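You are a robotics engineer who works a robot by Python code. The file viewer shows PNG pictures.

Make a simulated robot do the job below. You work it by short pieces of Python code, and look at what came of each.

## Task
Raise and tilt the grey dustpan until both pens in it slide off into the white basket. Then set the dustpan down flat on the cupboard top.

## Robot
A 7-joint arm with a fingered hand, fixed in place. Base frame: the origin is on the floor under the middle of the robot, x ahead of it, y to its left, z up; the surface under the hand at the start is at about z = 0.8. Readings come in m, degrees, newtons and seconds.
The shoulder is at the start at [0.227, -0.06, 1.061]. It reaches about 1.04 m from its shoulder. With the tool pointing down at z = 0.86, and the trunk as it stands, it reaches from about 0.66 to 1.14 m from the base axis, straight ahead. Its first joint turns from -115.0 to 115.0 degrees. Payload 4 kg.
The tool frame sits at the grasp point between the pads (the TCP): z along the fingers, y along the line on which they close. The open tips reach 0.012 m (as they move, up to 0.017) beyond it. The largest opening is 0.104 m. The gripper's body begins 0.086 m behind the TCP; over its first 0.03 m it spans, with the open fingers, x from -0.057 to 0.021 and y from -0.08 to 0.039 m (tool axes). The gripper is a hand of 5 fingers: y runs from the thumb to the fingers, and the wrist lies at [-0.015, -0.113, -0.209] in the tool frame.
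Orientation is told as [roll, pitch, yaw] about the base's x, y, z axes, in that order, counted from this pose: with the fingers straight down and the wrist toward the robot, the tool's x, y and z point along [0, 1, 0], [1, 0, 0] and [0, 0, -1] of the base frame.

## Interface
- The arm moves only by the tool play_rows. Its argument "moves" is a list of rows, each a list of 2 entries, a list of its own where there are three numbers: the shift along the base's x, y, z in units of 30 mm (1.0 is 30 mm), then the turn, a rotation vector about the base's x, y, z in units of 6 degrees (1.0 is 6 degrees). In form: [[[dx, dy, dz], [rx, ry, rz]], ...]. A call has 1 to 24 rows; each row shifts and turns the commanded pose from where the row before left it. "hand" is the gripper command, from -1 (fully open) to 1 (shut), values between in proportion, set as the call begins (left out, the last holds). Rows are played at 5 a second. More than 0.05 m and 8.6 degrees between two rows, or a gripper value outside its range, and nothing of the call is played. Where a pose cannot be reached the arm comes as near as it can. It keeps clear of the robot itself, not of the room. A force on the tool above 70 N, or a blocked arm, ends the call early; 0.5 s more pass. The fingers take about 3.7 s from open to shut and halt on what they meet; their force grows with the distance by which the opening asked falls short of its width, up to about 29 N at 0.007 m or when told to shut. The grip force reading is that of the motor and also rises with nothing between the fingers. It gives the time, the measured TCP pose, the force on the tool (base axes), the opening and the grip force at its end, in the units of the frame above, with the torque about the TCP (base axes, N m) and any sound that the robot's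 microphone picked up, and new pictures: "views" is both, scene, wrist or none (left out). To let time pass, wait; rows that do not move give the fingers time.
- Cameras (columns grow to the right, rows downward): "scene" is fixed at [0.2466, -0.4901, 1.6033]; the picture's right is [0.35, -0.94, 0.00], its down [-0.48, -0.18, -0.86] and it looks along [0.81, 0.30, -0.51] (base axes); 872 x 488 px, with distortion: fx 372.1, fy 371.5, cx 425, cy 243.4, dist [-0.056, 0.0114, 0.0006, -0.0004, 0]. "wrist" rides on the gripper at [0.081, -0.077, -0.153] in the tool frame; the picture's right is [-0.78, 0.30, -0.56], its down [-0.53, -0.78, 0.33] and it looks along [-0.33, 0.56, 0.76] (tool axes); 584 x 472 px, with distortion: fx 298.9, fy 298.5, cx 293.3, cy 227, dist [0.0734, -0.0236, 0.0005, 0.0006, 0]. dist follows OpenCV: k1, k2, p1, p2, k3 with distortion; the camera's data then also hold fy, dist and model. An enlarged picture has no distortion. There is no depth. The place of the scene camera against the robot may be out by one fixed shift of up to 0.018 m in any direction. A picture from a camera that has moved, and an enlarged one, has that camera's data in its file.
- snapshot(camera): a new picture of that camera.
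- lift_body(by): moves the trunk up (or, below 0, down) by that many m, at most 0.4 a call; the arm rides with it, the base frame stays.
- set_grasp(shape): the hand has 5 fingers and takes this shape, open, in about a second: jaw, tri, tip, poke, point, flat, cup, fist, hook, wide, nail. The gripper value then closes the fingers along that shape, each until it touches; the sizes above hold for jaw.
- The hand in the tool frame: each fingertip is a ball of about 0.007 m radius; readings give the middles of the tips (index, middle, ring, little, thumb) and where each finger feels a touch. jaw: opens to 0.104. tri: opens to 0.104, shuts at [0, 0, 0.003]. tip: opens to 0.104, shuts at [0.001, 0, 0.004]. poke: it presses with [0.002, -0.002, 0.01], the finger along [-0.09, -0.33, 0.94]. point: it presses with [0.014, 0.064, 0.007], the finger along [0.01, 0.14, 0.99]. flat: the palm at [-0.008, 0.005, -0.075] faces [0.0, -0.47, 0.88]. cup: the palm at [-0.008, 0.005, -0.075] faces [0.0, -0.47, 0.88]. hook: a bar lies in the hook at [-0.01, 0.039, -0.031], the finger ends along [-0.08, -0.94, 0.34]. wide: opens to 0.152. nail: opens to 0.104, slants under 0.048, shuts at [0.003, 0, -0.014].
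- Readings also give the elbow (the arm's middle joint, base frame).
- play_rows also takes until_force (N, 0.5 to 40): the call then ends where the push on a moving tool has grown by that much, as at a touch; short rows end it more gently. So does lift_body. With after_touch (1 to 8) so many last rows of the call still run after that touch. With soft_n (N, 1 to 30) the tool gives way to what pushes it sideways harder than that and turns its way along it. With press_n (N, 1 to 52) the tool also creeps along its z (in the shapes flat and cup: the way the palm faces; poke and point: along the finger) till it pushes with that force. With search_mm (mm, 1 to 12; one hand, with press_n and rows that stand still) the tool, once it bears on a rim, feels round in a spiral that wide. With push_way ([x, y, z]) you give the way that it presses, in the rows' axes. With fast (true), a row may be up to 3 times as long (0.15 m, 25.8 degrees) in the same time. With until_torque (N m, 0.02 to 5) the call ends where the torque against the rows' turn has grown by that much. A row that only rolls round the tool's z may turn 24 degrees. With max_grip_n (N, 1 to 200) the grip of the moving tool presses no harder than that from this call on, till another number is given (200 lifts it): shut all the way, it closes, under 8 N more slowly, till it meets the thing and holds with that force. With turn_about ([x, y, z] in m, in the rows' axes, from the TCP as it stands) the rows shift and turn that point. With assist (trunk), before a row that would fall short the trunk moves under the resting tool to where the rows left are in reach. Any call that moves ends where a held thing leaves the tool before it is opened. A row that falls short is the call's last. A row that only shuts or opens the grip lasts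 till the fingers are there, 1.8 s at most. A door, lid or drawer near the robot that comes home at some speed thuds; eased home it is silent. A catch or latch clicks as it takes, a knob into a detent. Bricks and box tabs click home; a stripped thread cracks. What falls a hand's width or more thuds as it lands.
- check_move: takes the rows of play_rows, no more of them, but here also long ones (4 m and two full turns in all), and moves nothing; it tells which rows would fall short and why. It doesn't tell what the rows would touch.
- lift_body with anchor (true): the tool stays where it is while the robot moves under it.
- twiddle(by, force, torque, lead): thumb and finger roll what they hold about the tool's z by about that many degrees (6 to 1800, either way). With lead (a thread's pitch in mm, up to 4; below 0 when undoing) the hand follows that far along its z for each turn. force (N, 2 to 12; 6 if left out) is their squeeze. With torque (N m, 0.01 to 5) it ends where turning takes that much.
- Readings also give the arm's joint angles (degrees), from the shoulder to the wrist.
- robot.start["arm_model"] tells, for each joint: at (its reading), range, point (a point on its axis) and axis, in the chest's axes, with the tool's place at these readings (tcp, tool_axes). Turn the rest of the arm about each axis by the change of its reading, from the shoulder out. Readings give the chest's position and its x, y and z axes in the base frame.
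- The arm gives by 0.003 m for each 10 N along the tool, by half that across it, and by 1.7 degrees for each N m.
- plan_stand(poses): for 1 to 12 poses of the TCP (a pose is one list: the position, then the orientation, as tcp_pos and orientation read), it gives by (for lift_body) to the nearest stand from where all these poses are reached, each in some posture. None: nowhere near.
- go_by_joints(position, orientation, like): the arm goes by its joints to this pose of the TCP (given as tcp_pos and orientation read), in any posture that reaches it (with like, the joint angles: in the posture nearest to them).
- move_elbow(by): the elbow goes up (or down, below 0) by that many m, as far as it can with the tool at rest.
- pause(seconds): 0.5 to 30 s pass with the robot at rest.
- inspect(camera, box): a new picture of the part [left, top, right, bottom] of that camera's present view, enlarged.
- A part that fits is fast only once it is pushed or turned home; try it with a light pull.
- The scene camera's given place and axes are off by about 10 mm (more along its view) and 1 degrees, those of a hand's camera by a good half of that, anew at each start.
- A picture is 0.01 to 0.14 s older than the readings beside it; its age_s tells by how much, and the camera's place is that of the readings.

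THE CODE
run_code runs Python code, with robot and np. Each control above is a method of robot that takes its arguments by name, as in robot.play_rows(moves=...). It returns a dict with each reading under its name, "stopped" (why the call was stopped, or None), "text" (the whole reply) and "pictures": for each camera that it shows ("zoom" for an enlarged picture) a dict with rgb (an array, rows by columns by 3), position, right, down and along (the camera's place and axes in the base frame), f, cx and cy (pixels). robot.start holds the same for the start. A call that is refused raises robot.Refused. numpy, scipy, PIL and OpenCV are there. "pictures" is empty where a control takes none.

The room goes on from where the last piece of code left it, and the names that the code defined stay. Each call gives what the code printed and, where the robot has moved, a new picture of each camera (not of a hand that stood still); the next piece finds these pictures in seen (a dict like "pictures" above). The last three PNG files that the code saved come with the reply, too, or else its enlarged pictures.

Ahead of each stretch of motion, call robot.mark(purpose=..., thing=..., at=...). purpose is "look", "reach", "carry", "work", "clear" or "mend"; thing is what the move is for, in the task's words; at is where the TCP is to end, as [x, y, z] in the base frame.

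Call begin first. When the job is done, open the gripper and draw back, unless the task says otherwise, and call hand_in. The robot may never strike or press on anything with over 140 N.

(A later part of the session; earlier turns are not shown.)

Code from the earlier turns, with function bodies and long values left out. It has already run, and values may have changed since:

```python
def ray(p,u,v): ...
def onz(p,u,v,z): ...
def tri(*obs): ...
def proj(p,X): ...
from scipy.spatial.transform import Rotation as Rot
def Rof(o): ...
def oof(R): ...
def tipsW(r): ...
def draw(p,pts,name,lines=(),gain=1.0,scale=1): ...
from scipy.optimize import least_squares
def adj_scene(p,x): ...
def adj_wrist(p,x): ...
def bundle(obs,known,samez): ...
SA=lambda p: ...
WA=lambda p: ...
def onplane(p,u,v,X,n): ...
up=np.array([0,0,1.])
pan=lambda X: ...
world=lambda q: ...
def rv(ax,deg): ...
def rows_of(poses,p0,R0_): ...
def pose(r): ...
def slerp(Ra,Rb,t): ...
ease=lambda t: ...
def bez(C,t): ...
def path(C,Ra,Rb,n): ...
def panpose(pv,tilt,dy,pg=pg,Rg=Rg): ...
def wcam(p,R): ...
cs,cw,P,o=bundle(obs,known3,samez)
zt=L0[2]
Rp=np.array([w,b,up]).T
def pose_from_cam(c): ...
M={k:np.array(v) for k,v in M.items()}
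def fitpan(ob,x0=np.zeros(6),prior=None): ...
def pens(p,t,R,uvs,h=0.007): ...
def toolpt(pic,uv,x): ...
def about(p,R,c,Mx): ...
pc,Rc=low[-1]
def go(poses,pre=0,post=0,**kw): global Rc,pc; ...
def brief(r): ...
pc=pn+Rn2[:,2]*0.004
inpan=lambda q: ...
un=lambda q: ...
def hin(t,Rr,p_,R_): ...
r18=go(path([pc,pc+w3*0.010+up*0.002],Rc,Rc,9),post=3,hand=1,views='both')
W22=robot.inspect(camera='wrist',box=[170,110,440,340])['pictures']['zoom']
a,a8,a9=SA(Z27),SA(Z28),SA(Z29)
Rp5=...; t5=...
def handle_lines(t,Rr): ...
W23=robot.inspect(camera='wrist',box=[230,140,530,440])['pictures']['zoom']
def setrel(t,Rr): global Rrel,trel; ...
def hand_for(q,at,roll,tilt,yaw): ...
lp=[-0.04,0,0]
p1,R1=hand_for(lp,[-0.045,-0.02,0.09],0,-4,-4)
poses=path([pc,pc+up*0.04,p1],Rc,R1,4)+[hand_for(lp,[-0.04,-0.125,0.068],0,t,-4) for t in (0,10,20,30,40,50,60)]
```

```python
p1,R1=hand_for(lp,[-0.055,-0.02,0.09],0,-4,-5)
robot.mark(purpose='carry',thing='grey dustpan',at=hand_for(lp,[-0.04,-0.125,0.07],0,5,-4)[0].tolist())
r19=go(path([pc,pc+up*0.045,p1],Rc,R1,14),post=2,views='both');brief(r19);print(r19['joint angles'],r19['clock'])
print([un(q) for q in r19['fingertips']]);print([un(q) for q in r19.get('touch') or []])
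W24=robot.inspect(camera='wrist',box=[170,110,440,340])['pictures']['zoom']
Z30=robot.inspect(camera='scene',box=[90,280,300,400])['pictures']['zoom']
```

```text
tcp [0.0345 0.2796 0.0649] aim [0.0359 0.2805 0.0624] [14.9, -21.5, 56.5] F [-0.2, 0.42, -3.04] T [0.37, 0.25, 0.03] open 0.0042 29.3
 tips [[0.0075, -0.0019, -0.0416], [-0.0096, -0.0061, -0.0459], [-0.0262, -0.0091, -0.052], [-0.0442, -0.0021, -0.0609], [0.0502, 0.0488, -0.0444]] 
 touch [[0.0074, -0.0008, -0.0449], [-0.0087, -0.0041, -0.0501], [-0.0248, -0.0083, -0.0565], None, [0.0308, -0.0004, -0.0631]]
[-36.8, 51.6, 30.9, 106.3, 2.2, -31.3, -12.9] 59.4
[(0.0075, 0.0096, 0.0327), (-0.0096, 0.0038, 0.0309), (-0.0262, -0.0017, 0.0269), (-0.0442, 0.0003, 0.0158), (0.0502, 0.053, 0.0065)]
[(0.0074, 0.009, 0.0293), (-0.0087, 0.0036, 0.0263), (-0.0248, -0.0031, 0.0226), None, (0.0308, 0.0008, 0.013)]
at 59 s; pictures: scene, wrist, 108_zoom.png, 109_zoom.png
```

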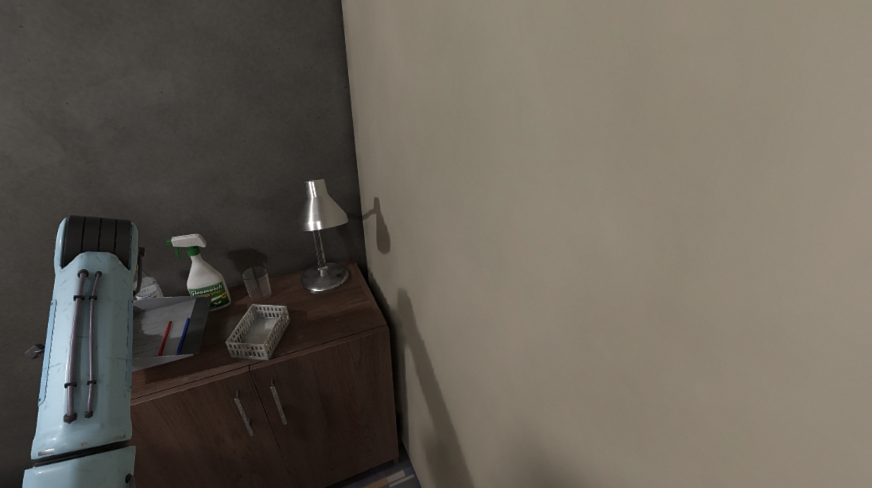

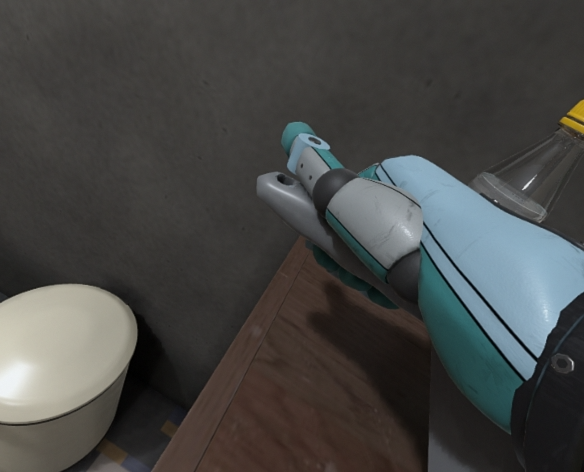

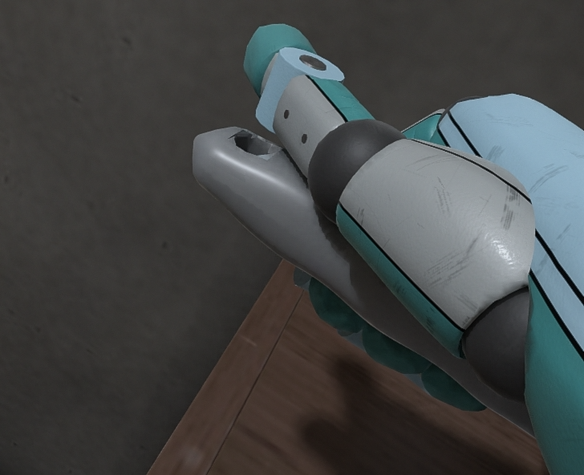

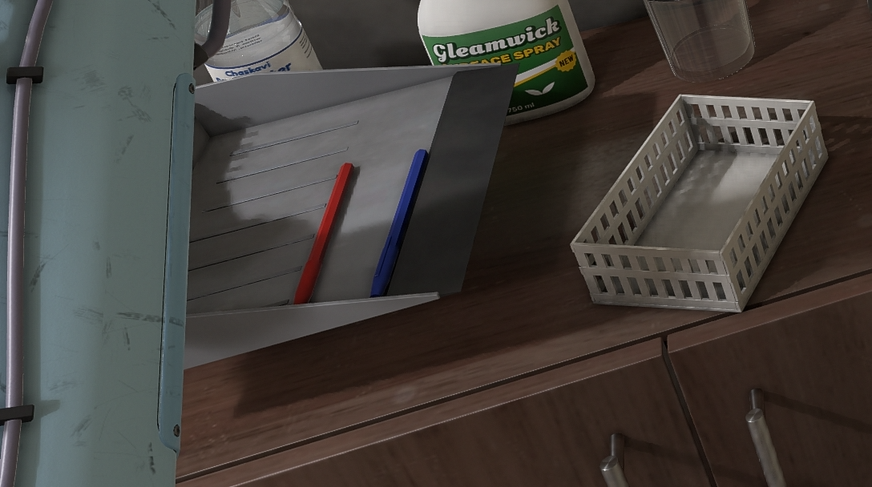

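```python
Z31=robot.inspect(camera='scene',box=[130,290,220,340])['pictures']['zoom']
Z32=robot.inspect(camera='scene',box=[125,325,215,375])['pictures']['zoom']
a=SA(Z30)
t6,Rp6=fitpan([(a,'lipfar',(518,64)),(a,'lipnear',(461,292)),(a,'wf',(502,64)),(a,'wn',(438,294)),(a,'fknee',(272,74)),(a,'fbi',(210,137)),(a,'r7f',(357,123)),(a,'r6f',(348,149)),(a,'r6b',(218,181)),(a,'r5b',(206,210)),(WA(W24),'hole',(256,143)),(WA(W24),'htip',(195,140))],x0=np.array([0,-0.02,0.09,0,-4,-5]))
print('expected',pan(pc+Rc@trel))
pens(a,t6,Rp6,{'bF':(422,151),'rF':(347,165)})
```

```text
lip c [-0.0129 -0.0193  0.0874] roll,tilt,yaw [ 0.4592 -4.0266 -5.7806] res [  5.5   2.4  -0.5  -0.8   3.7   2.4   0.3  -0.6 -16.   -0.5   4.3  -1.3
   4.1  -0.2   2.3  -0.2   1.8  -0.9  -0.9  -1.3  -2.2  -0.1   0.8  -0.5]
{'lipfar': [0.107, -0.0315, 0.0864], 'lipnear': [-0.1327, -0.0071, 0.0883], 'nbc': [-0.1131, 0.2061, 0.0733], 'ftc': [0.1306, 0.1862, 0.1173]}
expected [-0.0152 -0.0235  0.09  ]
bF [0.0318 0.0516 0.007 ] [0.024  0.0293 0.0905]
rF [0.0368 0.1018 0.007 ] [0.0341 0.0785 0.0869]
at 59 s; pictures: 111_zoom.png, 112_zoom.png
```

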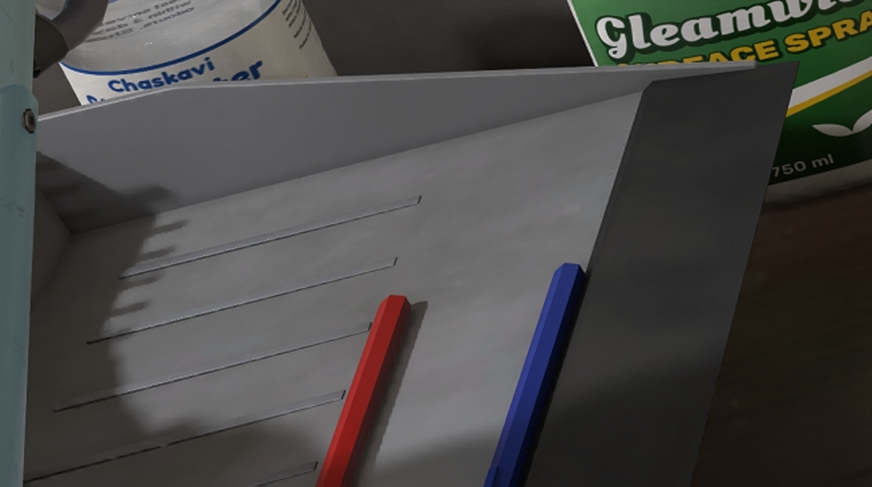

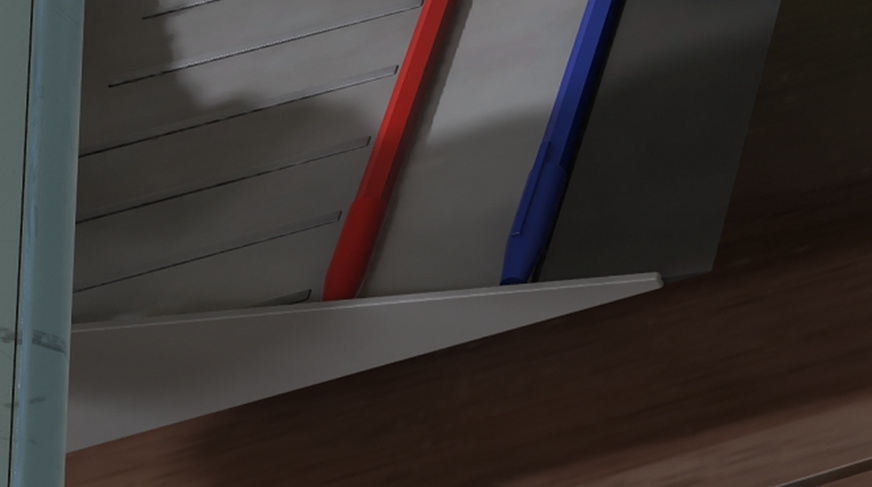

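```python
a1,a2=SA(Z31),SA(Z32)
t6,Rp6=fitpan([(a1,'lipfar',(797,62)),(a2,'lipnear',(712,270)),(a1,'wf',(754,64)),(a2,'wn',(660,276)),(a1,'fknee',(166,88)),(a1,'fbi',(71,235)),(a1,'r7f',(420,200)),(a1,'r6f',(395,261)),(a1,'r7b',(122,274)),(a1,'r6b',(89,339)),(a1,'r5b',(55,407)),(a2,'r3f',(369,141)),(a2,'r2f',(340,215)),(a2,'r4b',(110,82)),(WA(W24),'hole',(256,143)),(WA(W24),'htip',(195,140))],x0=np.array([0,-0.02,0.09,0,-4,-5]))
pens(a1,t6,Rp6,{'bF':(570,268),'rF':(396,299)})
setrel(t6,Rp6)
lp=[-0.039,0,0]
bc=np.mean([pan(P[k]) for k in('bFL','bFR','bNR','bNL')],axis=0);print(bc)
p2,R2=hand_for(lp,[bc[0]+0.001,bc[1]+0.015,0.076],0,7,-4)
robot.mark(purpose='carry',thing='grey dustpan',at=p2.tolist())
if abs(t6[2]-0.089)<0.008:
    r20=go(path([pc,p2],Rc,R2,13),views='both');brief(r20);print(r20['joint angles'],r20['clock'])
    W25=robot.inspect(camera='wrist',box=[170,110,440,340])['pictures']['zoom']
    Z33=robot.inspect(camera='scene',box=[140,270,300,370])['pictures']['zoom']
    W26=robot.inspect(camera='wrist',box=[280,220,584,472])['pictures']['zoom']
```

```text
lip c [ 0.0029 -0.0141  0.0765] roll,tilt,yaw [-0.3935 -3.3469 -5.3826] res [  1.5   5.2   1.9  -3.1   3.1   3.1   2.8  -4.2  10.   -6.1   6.  -10.2
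   1.2  -2.8   2.5  -2.7   2.3  -8.4   4.2  -9.5   5.6 -10.6   3.9  -7.1
   4.4  -7.6 -28.4  58.9 -12.5  -5.   -4.2  -5.6]
{'lipfar': [0.1229, -0.0253, 0.0773], 'lipnear': [-0.117, -0.0028, 0.0756], 'nbc': [-0.0988, 0.2106, 0.0631], 'ftc': [0.1443, 0.1922, 0.1108]}
bF [0.0297 0.0501 0.007 ] [0.0372 0.0333 0.0807]
rF [0.035 0.1   0.007] [0.0471 0.0824 0.0779]
[-0.0389 -0.1486  0.0602]
at 59 s; pictures: none, as the robot has not moved
```

```python
t6,Rp6=fitpan([(a1,'lipfar',(797,62)),(a2,'lipnear',(712,270)),(a1,'wf',(754,64)),(a2,'wn',(660,276)),(a1,'fknee',(166,88)),(a1,'fbi',(71,235)),(a1,'r7f',(420,200)),(a1,'r6f',(395,261)),(a1,'r7b',(122,274)),(a1,'r6b',(89,339)),(a1,'r5b',(55,407)),(a2,'r3f',(369,141)),(a2,'r2f',(340,215)),(a2,'r4f',(397,69)),(WA(W24),'hole',(256,143)),(WA(W24),'htip',(195,140))],x0=np.array([0,-0.02,0.09,0,-4,-5]))
pens(a1,t6,Rp6,{'bF':(570,268),'rF':(396,299)})
setrel(t6,Rp6)
p2,R2=hand_for(lp,[bc[0]+0.001,bc[1]+0.015,0.076],0,7,-4)
robot.mark(purpose='carry',thing='grey dustpan',at=p2.tolist())
if abs(t6[2]-0.089)<0.008:
    r20=go(path([pc,p2],Rc,R2,13),views='both');brief(r20);print(r20['joint angles'],r20['clock'])
    W25=robot.inspect(camera='wrist',box=[170,110,440,340])['pictures']['zoom']
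    Z33=robot.inspect(camera='scene',box=[140,270,300,370])['pictures']['zoom']
    W26=robot.inspect(camera='wrist',box=[280,220,584,472])['pictures']['zoom']
```

```text
lip c [-0.0187 -0.0208  0.0931] roll,tilt,yaw [ 0.1518 -4.2868 -5.3398] res [ 6.2  1.7  1.7 -0.3  7.1 -0.   1.4 -0.8  3.2 -2.9  0.6 -2.  -0.1 -0.2
  0.4  0.6 -3.2 -0.8 -2.4 -1.1 -2.3 -1.2 -1.3 -1.1 -1.9 -0.4 -1.1 -0.1
 -4.2  0.4 -5.   0.1]
{'lipfar': [0.1013, -0.032, 0.0927], 'lipnear': [-0.1386, -0.0095, 0.0934], 'nbc': [-0.1206, 0.2037, 0.0773], 'ftc': [0.123, 0.186, 0.1227]}
bF [0.03   0.0501 0.007 ] [0.0159 0.0267 0.0962]
rF [0.0363 0.0995 0.007 ] [0.0268 0.0752 0.0925]
tcp [0.0477 0.1664 0.107 ] aim [0.0485 0.1662 0.1057] [26.7, -24.5, 53.3] F [0.0, -0.4, -2.6] T [0.38, 0.21, -0.02] open 0.0035 28.8
 tips [[0.0075, -0.0019, -0.0416], [-0.0096, -0.0061, -0.0459], [-0.0262, -0.0091, -0.052], [-0.0435, -0.0018, -0.0692], [0.0485, 0.0486, -0.0442]] 
 touch [[0.0082, -0.0014, -0.0445], [-0.0086, -0.0047, -0.0508], [-0.0251, -0.008, -0.0555], [-0.0381, -0.0078, -0.0661], [0.0301, -0.0001, -0.0637]]
[-9.5, 57.0, 48.5, 107.5, -22.9, -24.2, -2.4] 63.0
at 63 s; pictures: scene, wrist, 114_zoom.png, 115_zoom.png, 116_zoom.png
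```

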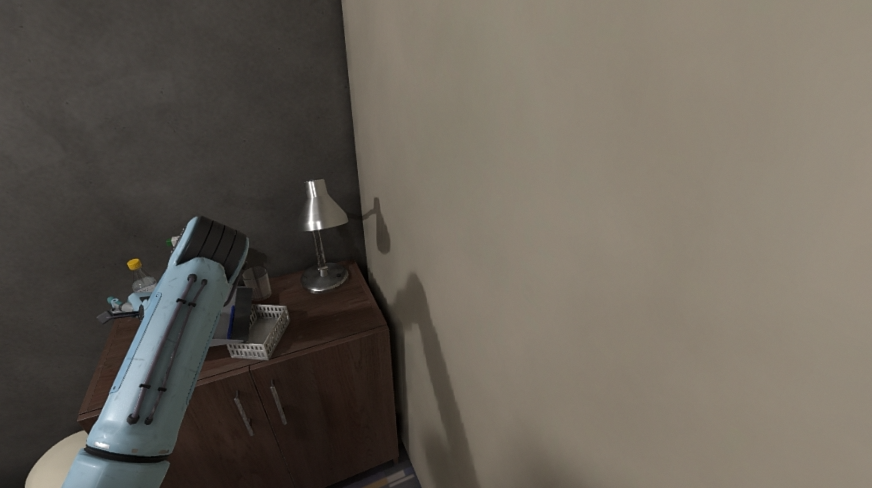

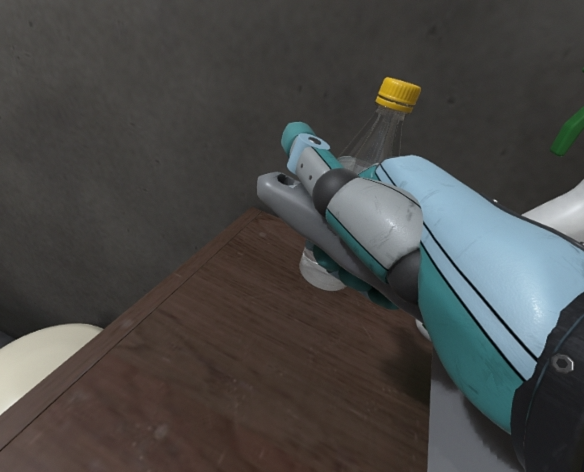

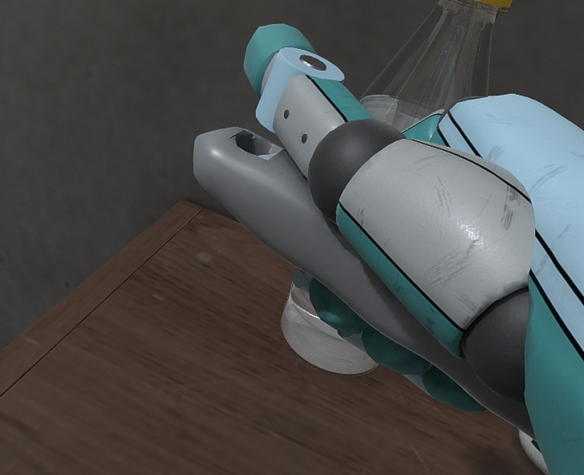

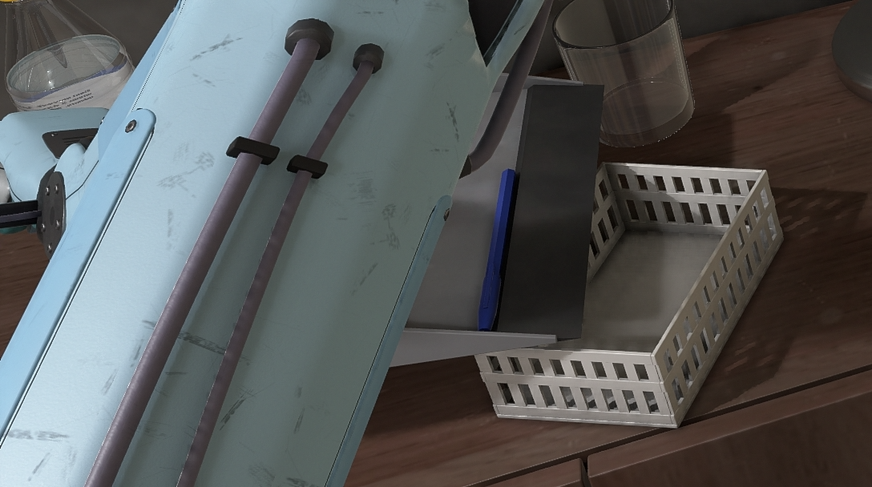

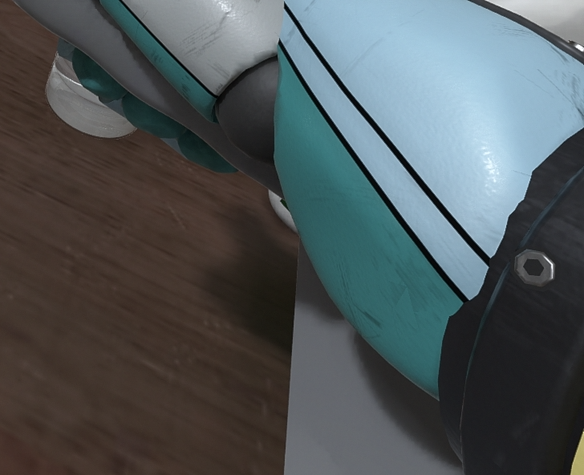

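```python
a3=SA(Z33)
frames=[(W22,[(a9,'lipfar',(806,171)),(a8,'lipnear',(587,411)),(a9,'wf',(772,163)),(a8,'wn',(544,403)),(a9,'ftc',(172,77)),(a9,'fknee',(304,78)),(a9,'r7b',(243,231)),(a9,'r7f',(466,235)),(a8,'r3b',(215,80)),(a8,'r2b',(140,173))]),
(W24,[(a1,'lipfar',(797,62)),(a2,'lipnear',(712,270)),(a1,'wf',(754,64)),(a2,'wn',(660,276)),(a1,'fbi',(71,235)),(a1,'r7f',(420,200)),(a1,'r7b',(122,274)),(a1,'r5b',(55,407)),(a2,'r2f',(340,215)),(a2,'r4f',(397,69))]),
(W25,[(a3,'lipfar',(604,85)),(a3,'lipnear',(581,337)),(a3,'wn',(556,338))]*3+[(WA(W25),'hole',(256,143)),(WA(W25),'htip',(195,140))])]
def resj(x):
    Rr=Rot.from_rotvec(x[3:]).as_matrix()@Rrel;tr=trel+x[:3];out=[]
    for Wp,ob in frames:
        p_,R_=pose_from_cam(Wp)
        for p,k,uv in ob: out+=list(proj(p,p_+R_@(tr+Rr@M[k]))-uv)
    p_,R_=pose_from_cam(W26)
    A_,B_=[proj(WA(W26),p_+R_@(tr+Rr@np.array([q,0.2158,0]))) for q in(-0.06,0.04)];dd=(B_-A_)/np.linalg.norm(B_-A_)
    for uv in [(299,250),(284.5,472)]: out.append((dd[0]*(uv[1]-A_[1])-dd[1]*(uv[0]-A_[0]))*0.7)
    return np.array(out)
o=least_squares(resj,np.zeros(6),x_scale=[.001]*3+[.005]*3);print(o.x,np.round(o.fun,1))
Rr=Rot.from_rotvec(o.x[3:]).as_matrix()@Rrel;tr=trel+o.x[:3]
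p_,R_=pose_from_cam(W25);t7=pan(p_+R_@tr);Rp7=Rp.T@R_@Rr
print(t7,Rot.from_matrix(Rp7).as_euler('yxz',degrees=True),'lp',t7+Rp7@lp,[t7+Rp7@M[k] for k in('lipnear','lipfar')])
for h in (0.065,0.07,0.075,0.08):
    A_,B_=pan(onz(a3,581,337,zt+h)),pan(onz(a3,604,85,zt+h));print(h,A_,B_,np.linalg.norm(A_-B_))
print('basket check',[ (proj(a3,P[k])).round(0) for k in('bFL','bFR','bNR')])
```

```text
[-0.0015  0.0076  0.0063 -0.0083  0.0004 -0.0065] [ 4.1  7.3  2.4  8.2  4.2  6.2  0.3  8.8  2.9 -0.3 -2.1  0.1  1.7 -0.9
  2.7  1.7  1.7 -0.5 -0.6 -0.4  3.   0.6  1.9 -0.1  4.1 -1.2  2.  -0.7
  0.2 -5.8 -1.4 -2.3 -3.3 -4.1 -1.1 -4.2 -0.3 -1.9 -0.8 -1.7 -4.9 -2.1
 -0.9 -4.2 -0.  -5.8 -4.9 -2.1 -0.9 -4.2 -0.  -5.8 -4.9 -2.1 -0.9 -4.2
 -0.  -5.8 -8.7 -0.9 -6.5 -1.2  2.1  1.2]
[ 0.0073 -0.1322  0.0734] [-0.4119  7.2996 -4.0574] lp [-0.0316 -0.1294  0.0731] [array([-0.1129, -0.1235,  0.0725]), array([ 0.1275, -0.1408,  0.0743])]
0.065 [-0.1078 -0.1223  0.065 ] [ 0.1376 -0.1421  0.065 ] 0.24619244049355385
0.07 [-0.1135 -0.1234  0.07  ] [ 0.1302 -0.143   0.07  ] 0.2445167483955307
0.075 [-0.1193 -0.1244  0.075 ] [ 0.1228 -0.1439  0.075 ] 0.24284105629750763
0.08 [-0.125  -0.1254  0.08  ] [ 0.1154 -0.1448  0.08  ] 0.24116536419948445
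basket check [array([603., 163.]), array([766., 171.]), array([655., 356.])]
at 63 s; pictures: none, as the robot has not moved
```

```python
def pourpose(t):
    k=ease(np.clip((t-7)/8,0,1))
    return hand_for(lp,[bc[0]+0.001-0.001*k,bc[1]+0.015-0.002*k,0.076-0.007*k],0,t,-4)
ts=7+25*np.interp(np.arange(1,25),[0,2,22,24],[0,0.05,0.95,1])
poses=[pourpose(t) for t in ts]
robot.mark(purpose='work',thing='grey dustpan',at=poses[-1][0].tolist())
r21=go(poses,views='both');print(r21['text'])
Z34=robot.inspect(camera='scene',box=[130,240,330,380])['pictures']['zoom']
```

```text
clock: 68.2
tcp_pos: [0.6588, 0.4902, 1.0243]
orientation: [54.7, -27.1, 41.0]
ft_force: [-0.4, 0.6, -2.5]
wrist_torque: [0.33, 0.2, 0.0]
opening: 0.0036
grip_force: 28.8
shape: hook
fingertips: [[0.006, -0.0019, -0.0404], [-0.0099, -0.007, -0.0466], [-0.0256, -0.0088, -0.0533], [-0.0435, -0.0018, -0.0692], [0.0485, 0.0486, -0.0442]]
touch: [[0.0085, -0.0013, -0.045], [-0.0088, -0.0052, -0.0507], [-0.0249, -0.0077, -0.0552], [-0.0396, -0.0084, -0.0682], [0.0304, -0.0005, -0.0635]]
joint angles: [11.6, 71.8, 75.2, 107.7, -36.4, -14.4, 9.3]
elbow: [0.6334, -0.1042, 1.1856]
joints allow a turn about the tool's z of: [220.0, -30.0]
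trunk travel left (down, up): [-0.597, 0.313]
chest position: [0.2286, 0.0009, 1.062]
chest axes: [[1.0, 0.0, -0.0012], [0.0, 1.0, -0.0001], [0.0012, 0.0001, 1.0]]
at 68 s; pictures: scene, wrist, 119_zoom.png
```

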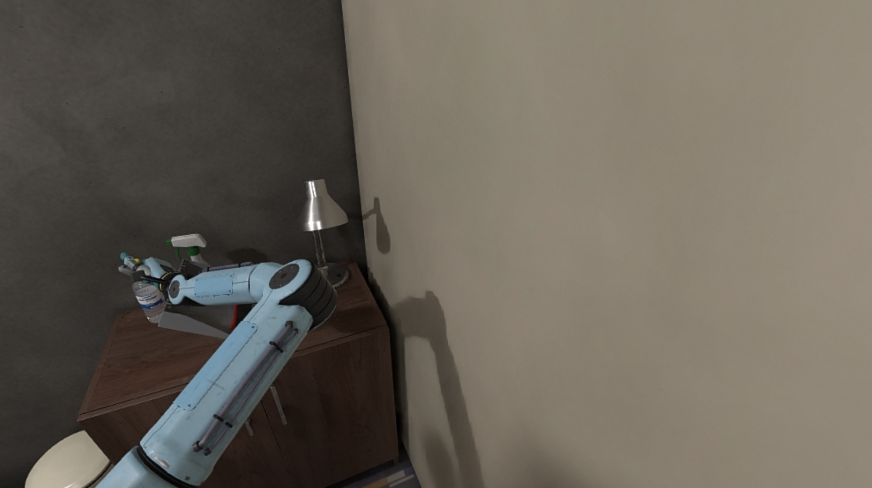

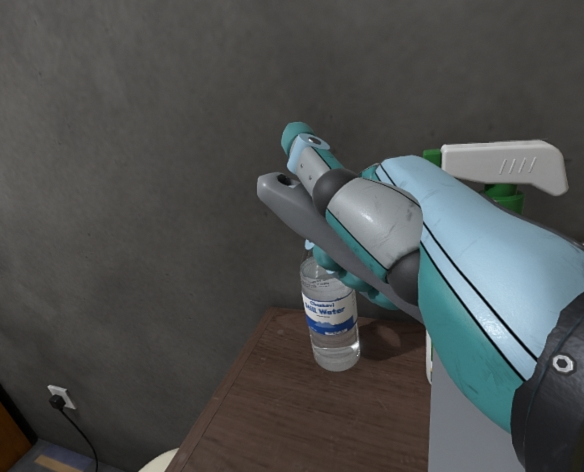

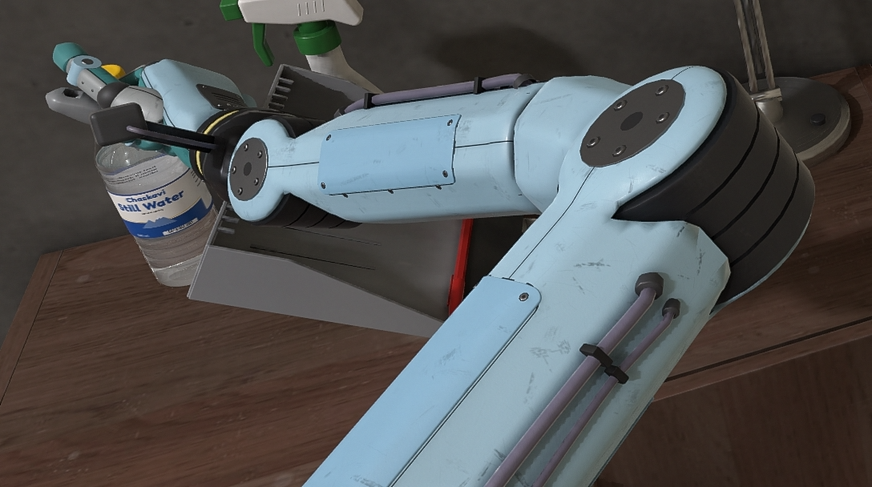

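```python
def pourpose(t):
    k=np.clip((t-32)/15,0,1)
    return hand_for(lp,[bc[0]-0.002*k,bc[1]+0.013-0.003*k,0.069],0,t,-4)
ts=32+16*np.interp(np.arange(1,15),[0,2,12,14],[0,0.085,0.915,1])
poses=[pourpose(t) for t in ts]
robot.mark(purpose='work',thing='grey dustpan',at=poses[-1][0].tolist())
r22=go(poses,views='both');print(r22['text'])
Z35=robot.inspect(camera='scene',box=[130,240,330,380])['pictures']['zoom']
Z36=robot.inspect(camera='scene',box=[200,290,300,365])['pictures']['zoom']
```

```text
clock: 71.5
tcp_pos: [0.6952, 0.4453, 1.09]
orientation: [72.3, -26.3, 32.7]
ft_force: [0.4, -0.2, -2.0]
wrist_torque: [0.24, 0.14, 0.02]
opening: 0.003
grip_force: 29.3
shape: hook
fingertips: [[0.006, -0.0019, -0.0404], [-0.0099, -0.007, -0.0466], [-0.0265, -0.0097, -0.0526], [-0.0443, -0.0027, -0.0702], [0.0485, 0.0486, -0.0442]]
touch: [[0.0071, -0.0015, -0.0447], [-0.0094, -0.0049, -0.0514], [-0.0252, -0.0075, -0.0572], [-0.0392, -0.0075, -0.0681], [0.0296, -0.0004, -0.0635]]
joint angles: [19.7, 86.1, 89.9, 106.4, -40.2, -5.8, 12.5]
elbow: [0.6351, -0.1649, 1.0927]
joints allow a turn about the tool's z of: [210.0, -20.0]
trunk travel left (down, up): [-0.597, 0.313]
chest position: [0.2287, 0.0008, 1.062]
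chest axes: [[1.0, 0.0, -0.0012], [0.0, 1.0, 0.0], [0.0012, 0.0, 1.0]]
at 72 s; pictures: scene, wrist, 122_zoom.png, 123_zoom.png
```

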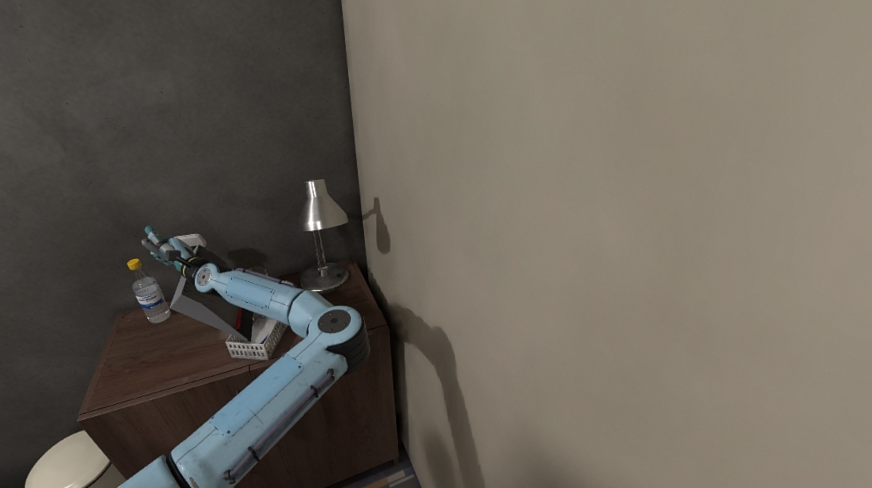

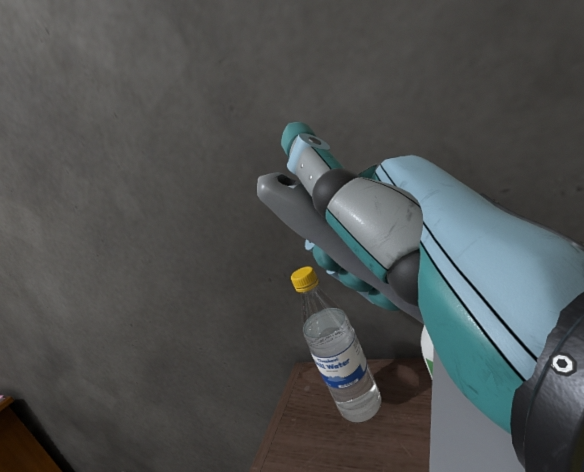

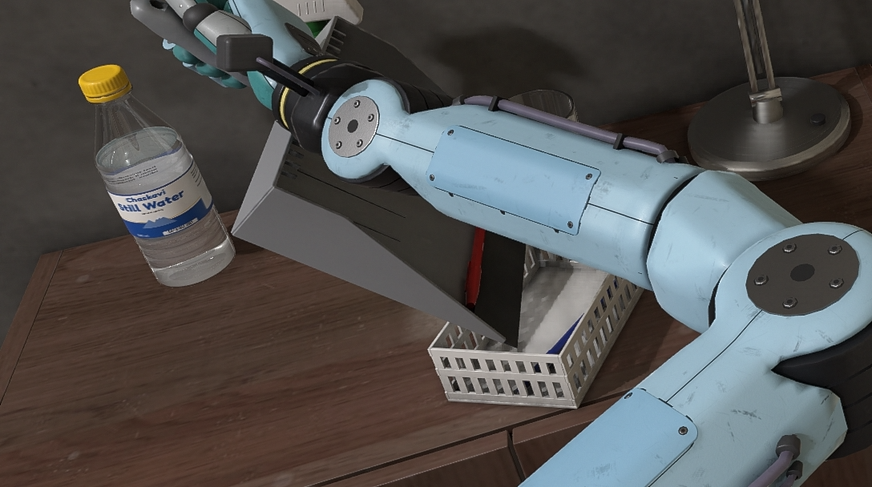

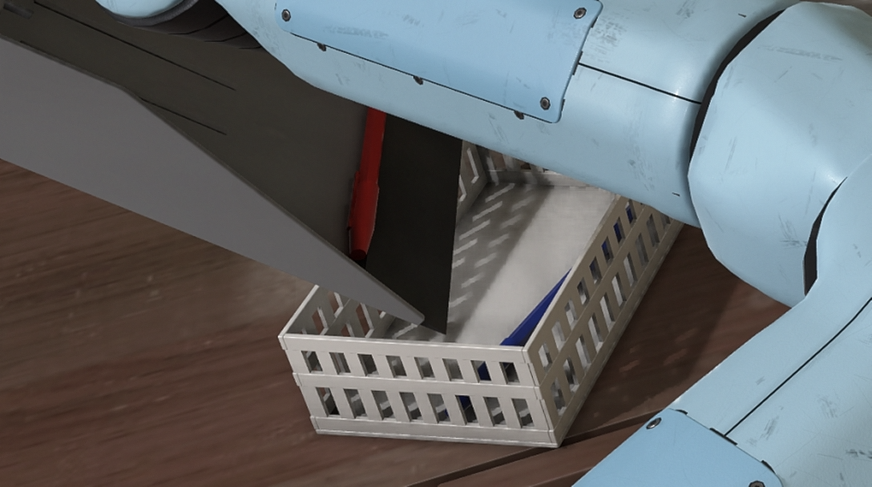

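```python
print('lip near corner',pan(onz(SA(Z36),447,333,zt+0.069)),'expected',pan(pc+Rc@(trel+Rrel@M['lipnear'])))
tt=pan(pc+Rc@trel);pens(SA(Z36),tt,Rp.T@Rc@Rrel,{'rN':(358,255)})
for t in (55,65,75,85):
    q,Q=pourpose(t);print(t,'wrist',pan(q+Q@[-0.015,-0.113,-0.209]),'tcp',pan(q))
ck=robot.check_move(moves=rows_of([pourpose(t) for t in (55,65,75,85)],pc,Rc));print(ck['text'])
ts=48+16*np.interp(np.arange(1,15),[0,2,12,14],[0,0.085,0.915,1])
poses=[pourpose(t) for t in ts]
if 'every row is in reach' in robot.check_move(moves=rows_of(poses,pc,Rc))['text']:
    robot.mark(purpose='work',thing='grey dustpan',at=poses[-1][0].tolist())
    r23=go(poses,views='both');print(r23['text'])
    Z37=robot.inspect(camera='scene',box=[130,200,380,380])['pictures']['zoom']
    Z38=robot.inspect(camera='scene',box=[200,290,300,365])['pictures']['zoom']
```

```text
lip near corner [-0.1199 -0.1302  0.069 ] expected [-0.1222 -0.1329  0.069 ]
rN [-0.106   0.0496  0.007 ] [-0.1058 -0.106   0.1106]
55 wrist [-0.1256 -0.1331  0.2873] tcp [0.0369 0.0385 0.3156]
65 wrist [-0.1282 -0.171   0.2839] tcp [ 0.0337 -0.007   0.3435]
75 wrist [-0.1308 -0.2076  0.274 ] tcp [ 0.0302 -0.0566  0.363 ]
85 wrist [-0.1332 -0.242   0.2578] tcp [ 0.0266 -0.1088  0.3736]
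every row is in reach
fingertips at the last pose, as now bent (base frame): [[0.824, 0.275, 1.164], [0.825, 0.275, 1.146], [0.826, 0.275, 1.129], [0.842, 0.271, 1.109], [0.866, 0.27, 1.216]]
clock: 74.7
tcp_pos: [0.7412, 0.393, 1.1394]
orientation: [89.4, -22.9, 25.5]
ft_force: [-0.6, 0.1, -2.0]
wrist_torque: [0.21, 0.1, -0.01]
opening: 0.003
grip_force: 28.4
shape: hook
fingertips: [[0.0054, -0.0029, -0.0413], [-0.0099, -0.007, -0.0466], [-0.0265, -0.0097, -0.0526], [-0.0443, -0.0027, -0.0702], [0.0485, 0.0486, -0.0442]]
touch: [[0.0067, -0.0019, -0.0448], [-0.0099, -0.0055, -0.0504], [-0.0252, -0.0074, -0.0563], [-0.0396, -0.0084, -0.0672], [0.0303, 0.0001, -0.0624]]
joint angles: [23.1, 100.1, 102.7, 103.4, -39.1, 2.8, 13.5]
elbow: [0.6291, -0.1878, 0.9968]
joints allow a turn about the tool's z of: [200.0, -10.0]
trunk travel left (down, up): [-0.597, 0.313]
chest position: [0.2287, 0.0007, 1.062]
chest axes: [[1.0, 0.0, -0.0012], [0.0, 1.0, 0.0001], [0.0012, -0.0001, 1.0]]
heard: thud
at 75 s; pictures: scene, wrist, 128_zoom.png, 129_zoom.png
```

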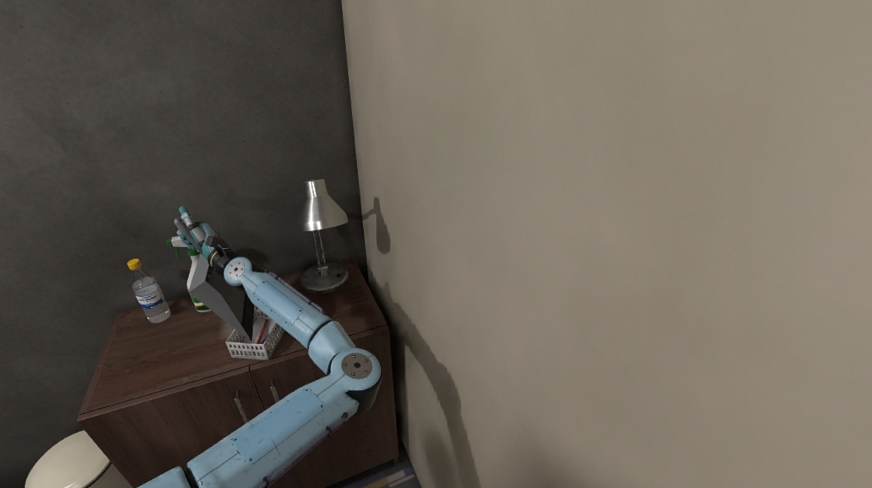

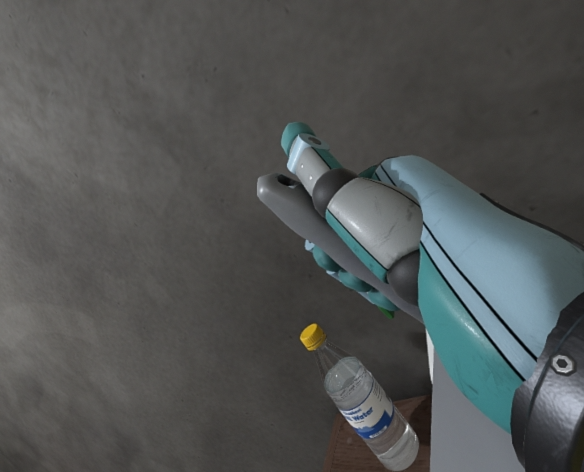

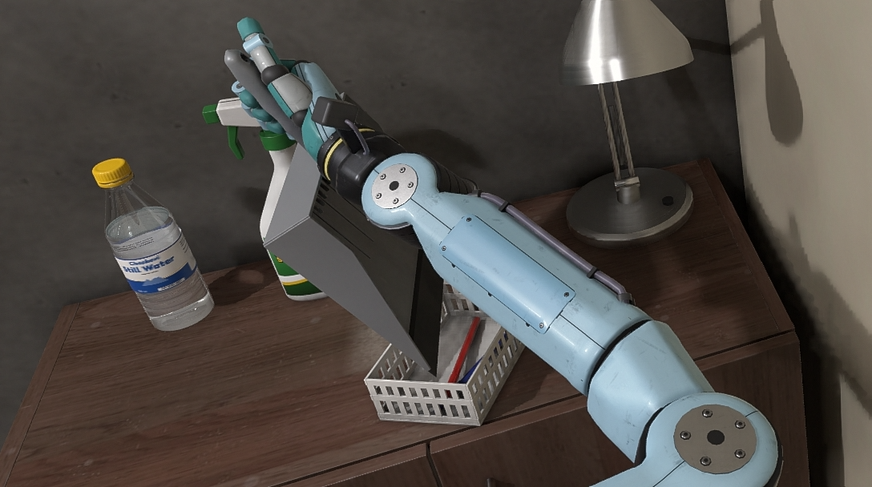

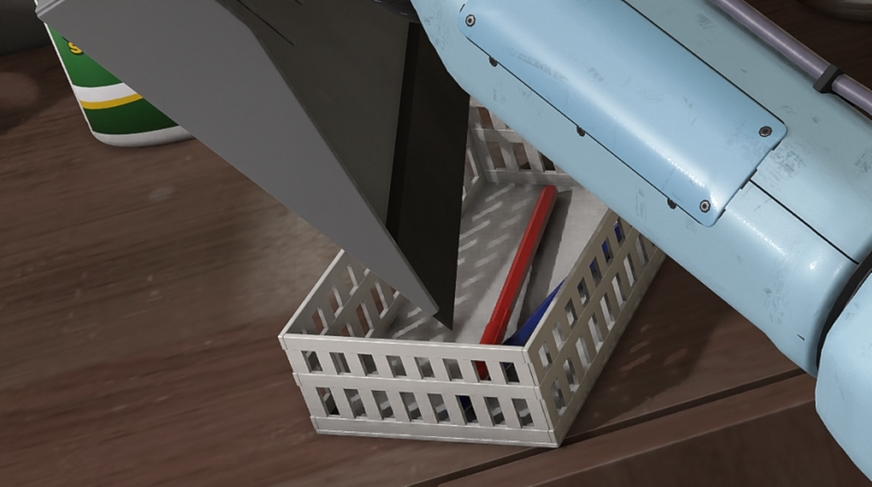

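```python
A_=np.array([bc[0]-0.002,bc[1]+0.010,0.069]);B_=np.array([-0.046,0.025,0.014])
Cc=[A_,A_+[-0.003,0.02,0.03],B_+[0,0.0,0.11],B_]
n=24
poses=[]
for i in range(1,n+1):
    k=ease(i/n);kt=ease(min(1,i/21))
    poses.append(hand_for(lp,bez(Cc,k),0,64*(1-kt),-4*(1-kt)))
cl=[]
for q,Q in poses:
    cs_=[pan(q+Q@(trel+Rrel@np.array(c))) for c in ([-0.12,0,0],[0.122,0,0],[0.122,0.216,0],[-0.12,0.216,0])]
    cl.append((round(cs_[0][1],3),round(cs_[0][2],3),round(max(c[0] for c in cs_),3)))
print(np.array(cl).T)
ck=robot.check_move(moves=rows_of(poses,pc,Rc))['text'];print(ck)
if 'every row is in reach' in ck and all(z>0.067 or bb>-0.035 for bb,z,_ in cl):
    robot.mark(purpose='carry',thing='grey dustpan',at=(poses[-1][0]-up*0.014).tolist())
    r24=go(poses,post=0,views='both');print(r24['text']);brief(r24)
    Z39=robot.inspect(camera='scene',box=[90,280,300,400])['pictures']['zoom']
    W27=robot.inspect(camera='wrist',box=[170,110,440,340])['pictures']['zoom']
    W28=robot.inspect(camera='wrist',box=[280,220,584,472])['pictures']['zoom']
```

```text
[[-0.133 -0.132 -0.13  -0.128 -0.124 -0.118 -0.11  -0.101 -0.089 -0.076
  -0.062 -0.047 -0.033 -0.019 -0.007  0.003  0.011  0.017  0.021  0.023
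   0.024  0.025  0.025  0.025]
 [ 0.069  0.071  0.072  0.075  0.078  0.081  0.085  0.089  0.092  0.094
   0.095  0.094  0.092  0.087  0.081  0.073  0.064  0.054  0.044  0.034
   0.026  0.02   0.015  0.014]
 [ 0.126  0.126  0.126  0.126  0.126  0.126  0.126  0.125  0.125  0.124
   0.123  0.122  0.121  0.119  0.118  0.117  0.117  0.116  0.115  0.115
   0.115  0.115  0.115  0.115]]
every row is in reach
fingertips at the last pose, as now bent (base frame): [[0.493, 0.6, 0.842], [0.506, 0.589, 0.841], [0.519, 0.577, 0.84], [0.541, 0.569, 0.852], [0.479, 0.656, 0.878]]
clock: 79.8
tcp_pos: [0.4947, 0.6205, 0.8053]
orientation: [19.3, -23.0, 60.1]
ft_force: [-0.1, 0.4, -2.7]
wrist_torque: [0.32, 0.27, 0.0]
opening: 0.003
grip_force: 28.9
shape: hook
fingertips: [[0.0054, -0.0029, -0.0413], [-0.0099, -0.007, -0.0466], [-0.0265, -0.0097, -0.0526], [-0.0443, -0.0027, -0.0702], [0.0495, 0.0492, -0.0442]]
touch: [[0.0081, -0.001, -0.0444], [-0.0091, -0.0044, -0.0516], [-0.0256, -0.0078, -0.0566], [-0.0389, -0.0078, -0.0672], [0.0301, 0.0005, -0.0622]]
joint angles: [-36.8, 61.6, 34.9, 104.0, -6.0, -36.2, -11.8]
elbow: [0.524, 0.1884, 1.2343]
joints allow a turn about the tool's z of: [350.0, -40.0]
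trunk travel left (down, up): [-0.597, 0.313]
chest position: [0.2276, 0.001, 1.0613]
chest axes: [[1.0, 0.0, -0.001], [0.0, 1.0, -0.0008], [0.001, 0.0008, 1.0]]
tcp [0.0183 0.3321 0.0064] aim [0.0193 0.3315 0.0063] [19.3, -23.0, 60.1] F [-0.1, 0.4, -2.7] T [0.32, 0.27, 0.0] open 0.003 28.9
 tips [[0.0054, -0.0029, -0.0413], [-0.0099, -0.007, -0.0466], [-0.0265, -0.0097, -0.0526], [-0.0443, -0.0027, -0.0702], [0.0495, 0.0492, -0.0442]] 
 touch [[0.0081, -0.001, -0.0444], [-0.0091, -0.0044, -0.0516], [-0.0256, -0.0078, -0.0566], [-0.0389, -0.0078, -0.0672], [0.0301, 0.0005, -0.0622]]
at 80 s; pictures: scene, wrist, 133_zoom.png, 134_zoom.png, 135_zoom.png
```

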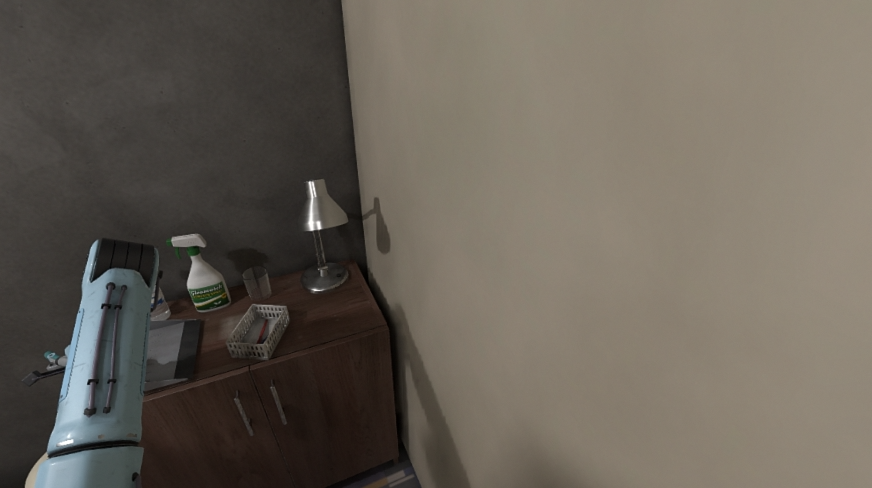

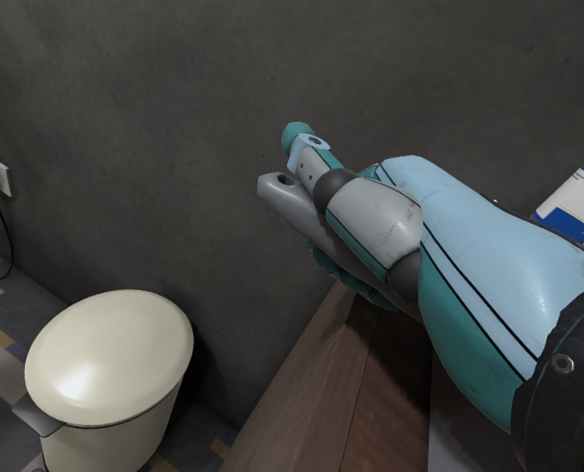

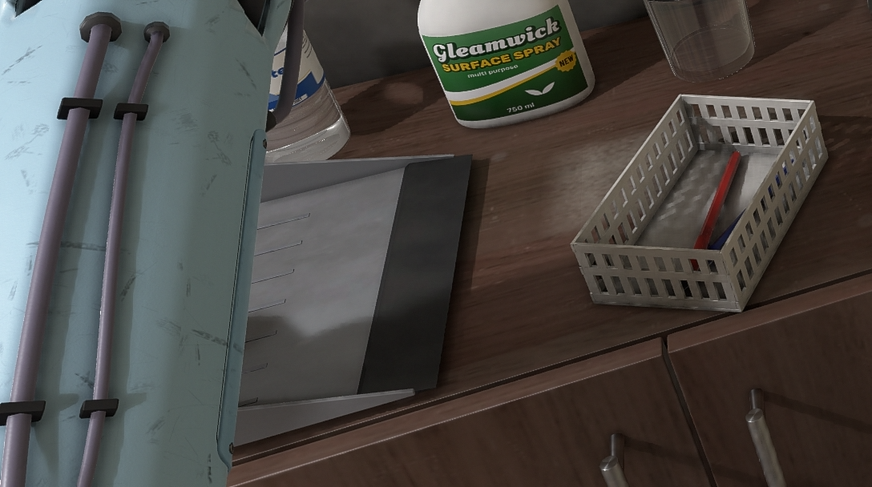

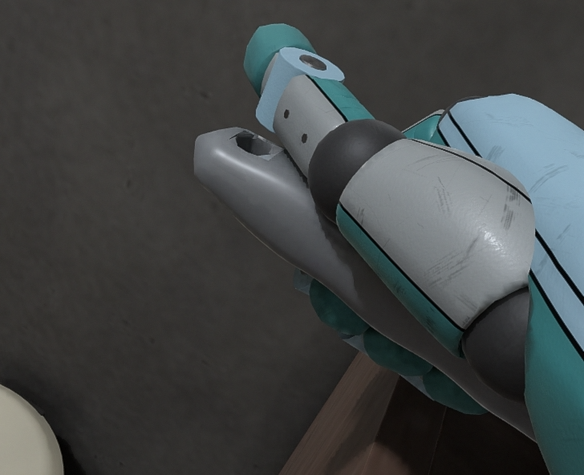

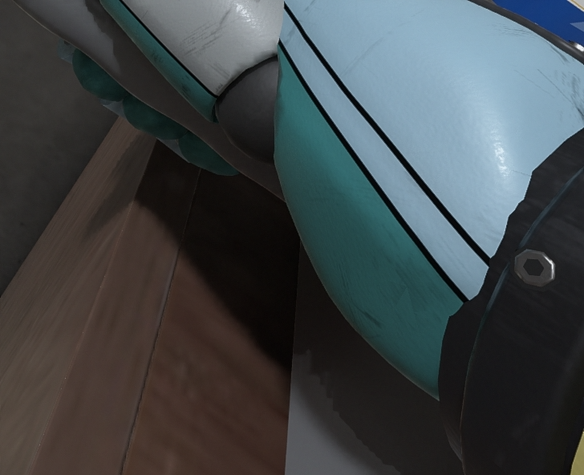

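```python
r25=go([(pc-up*0.003*i,Rc) for i in range(1,8)],until_force=2.5,views='both');print(r25['text']);brief(r25)
Z40=robot.inspect(camera='scene',box=[90,280,300,400])['pictures']['zoom']
W29=robot.inspect(camera='wrist',box=[280,220,584,472])['pictures']['zoom']
```

```text
STOPPED stopped in row 5: the force on the tool changed by as much as was asked; the commanded pose now lies on the row's line, as far along as the tool got
clock: 81.4
tcp_pos: [0.4936, 0.6205, 0.795]
orientation: [19.2, -22.8, 60.1]
ft_force: [-0.7, -0.4, -0.7]
wrist_torque: [0.26, 0.24, -0.01]
opening: 0.003
grip_force: 29.1
shape: hook
fingertips: [[0.0054, -0.0029, -0.0413], [-0.0099, -0.007, -0.0466], [-0.0265, -0.0097, -0.0526], [-0.0443, -0.0027, -0.0702], [0.0495, 0.0492, -0.0442]]
touch: [[0.0064, -0.0011, -0.0453], [-0.0092, -0.0053, -0.0513], [-0.0251, -0.0088, -0.0568], [-0.0389, -0.0091, -0.0687], [0.0303, -0.0001, -0.0628]]
joint angles: [-37.1, 62.7, 34.4, 103.4, -6.3, -36.6, -12.0]
elbow: [0.5294, 0.1956, 1.229]
joints allow a turn about the tool's z of: [350.0, -40.0]
trunk travel left (down, up): [-0.597, 0.313]
chest position: [0.2276, 0.0009, 1.0613]
chest axes: [[1.0, 0.0, -0.001], [0.0, 1.0, -0.0008], [0.001, 0.0008, 1.0]]
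stopped in row 5: the force on the tool changed by as much as was asked; the commanded pose now lies on the row's line, as far along as the tool got
tcp [ 0.0175  0.3329 -0.0039] aim [ 0.0175  0.3329 -0.0039] [19.2, -22.8, 60.1] F [-0.7, -0.4, -0.7] T [0.26, 0.24, -0.01] open 0.003 29.1
 tips [[0.0054, -0.0029, -0.0413], [-0.0099, -0.007, -0.0466], [-0.0265, -0.0097, -0.0526], [-0.0443, -0.0027, -0.0702], [0.0495, 0.0492, -0.0442]] 
 touch [[0.0064, -0.0011, -0.0453], [-0.0092, -0.0053, -0.0513], [-0.0251, -0.0088, -0.0568], [-0.0389, -0.0091, -0.0687], [0.0303, -0.0001, -0.0628]]
at 81 s; pictures: scene, wrist, 138_zoom.png, 139_zoom.png
```

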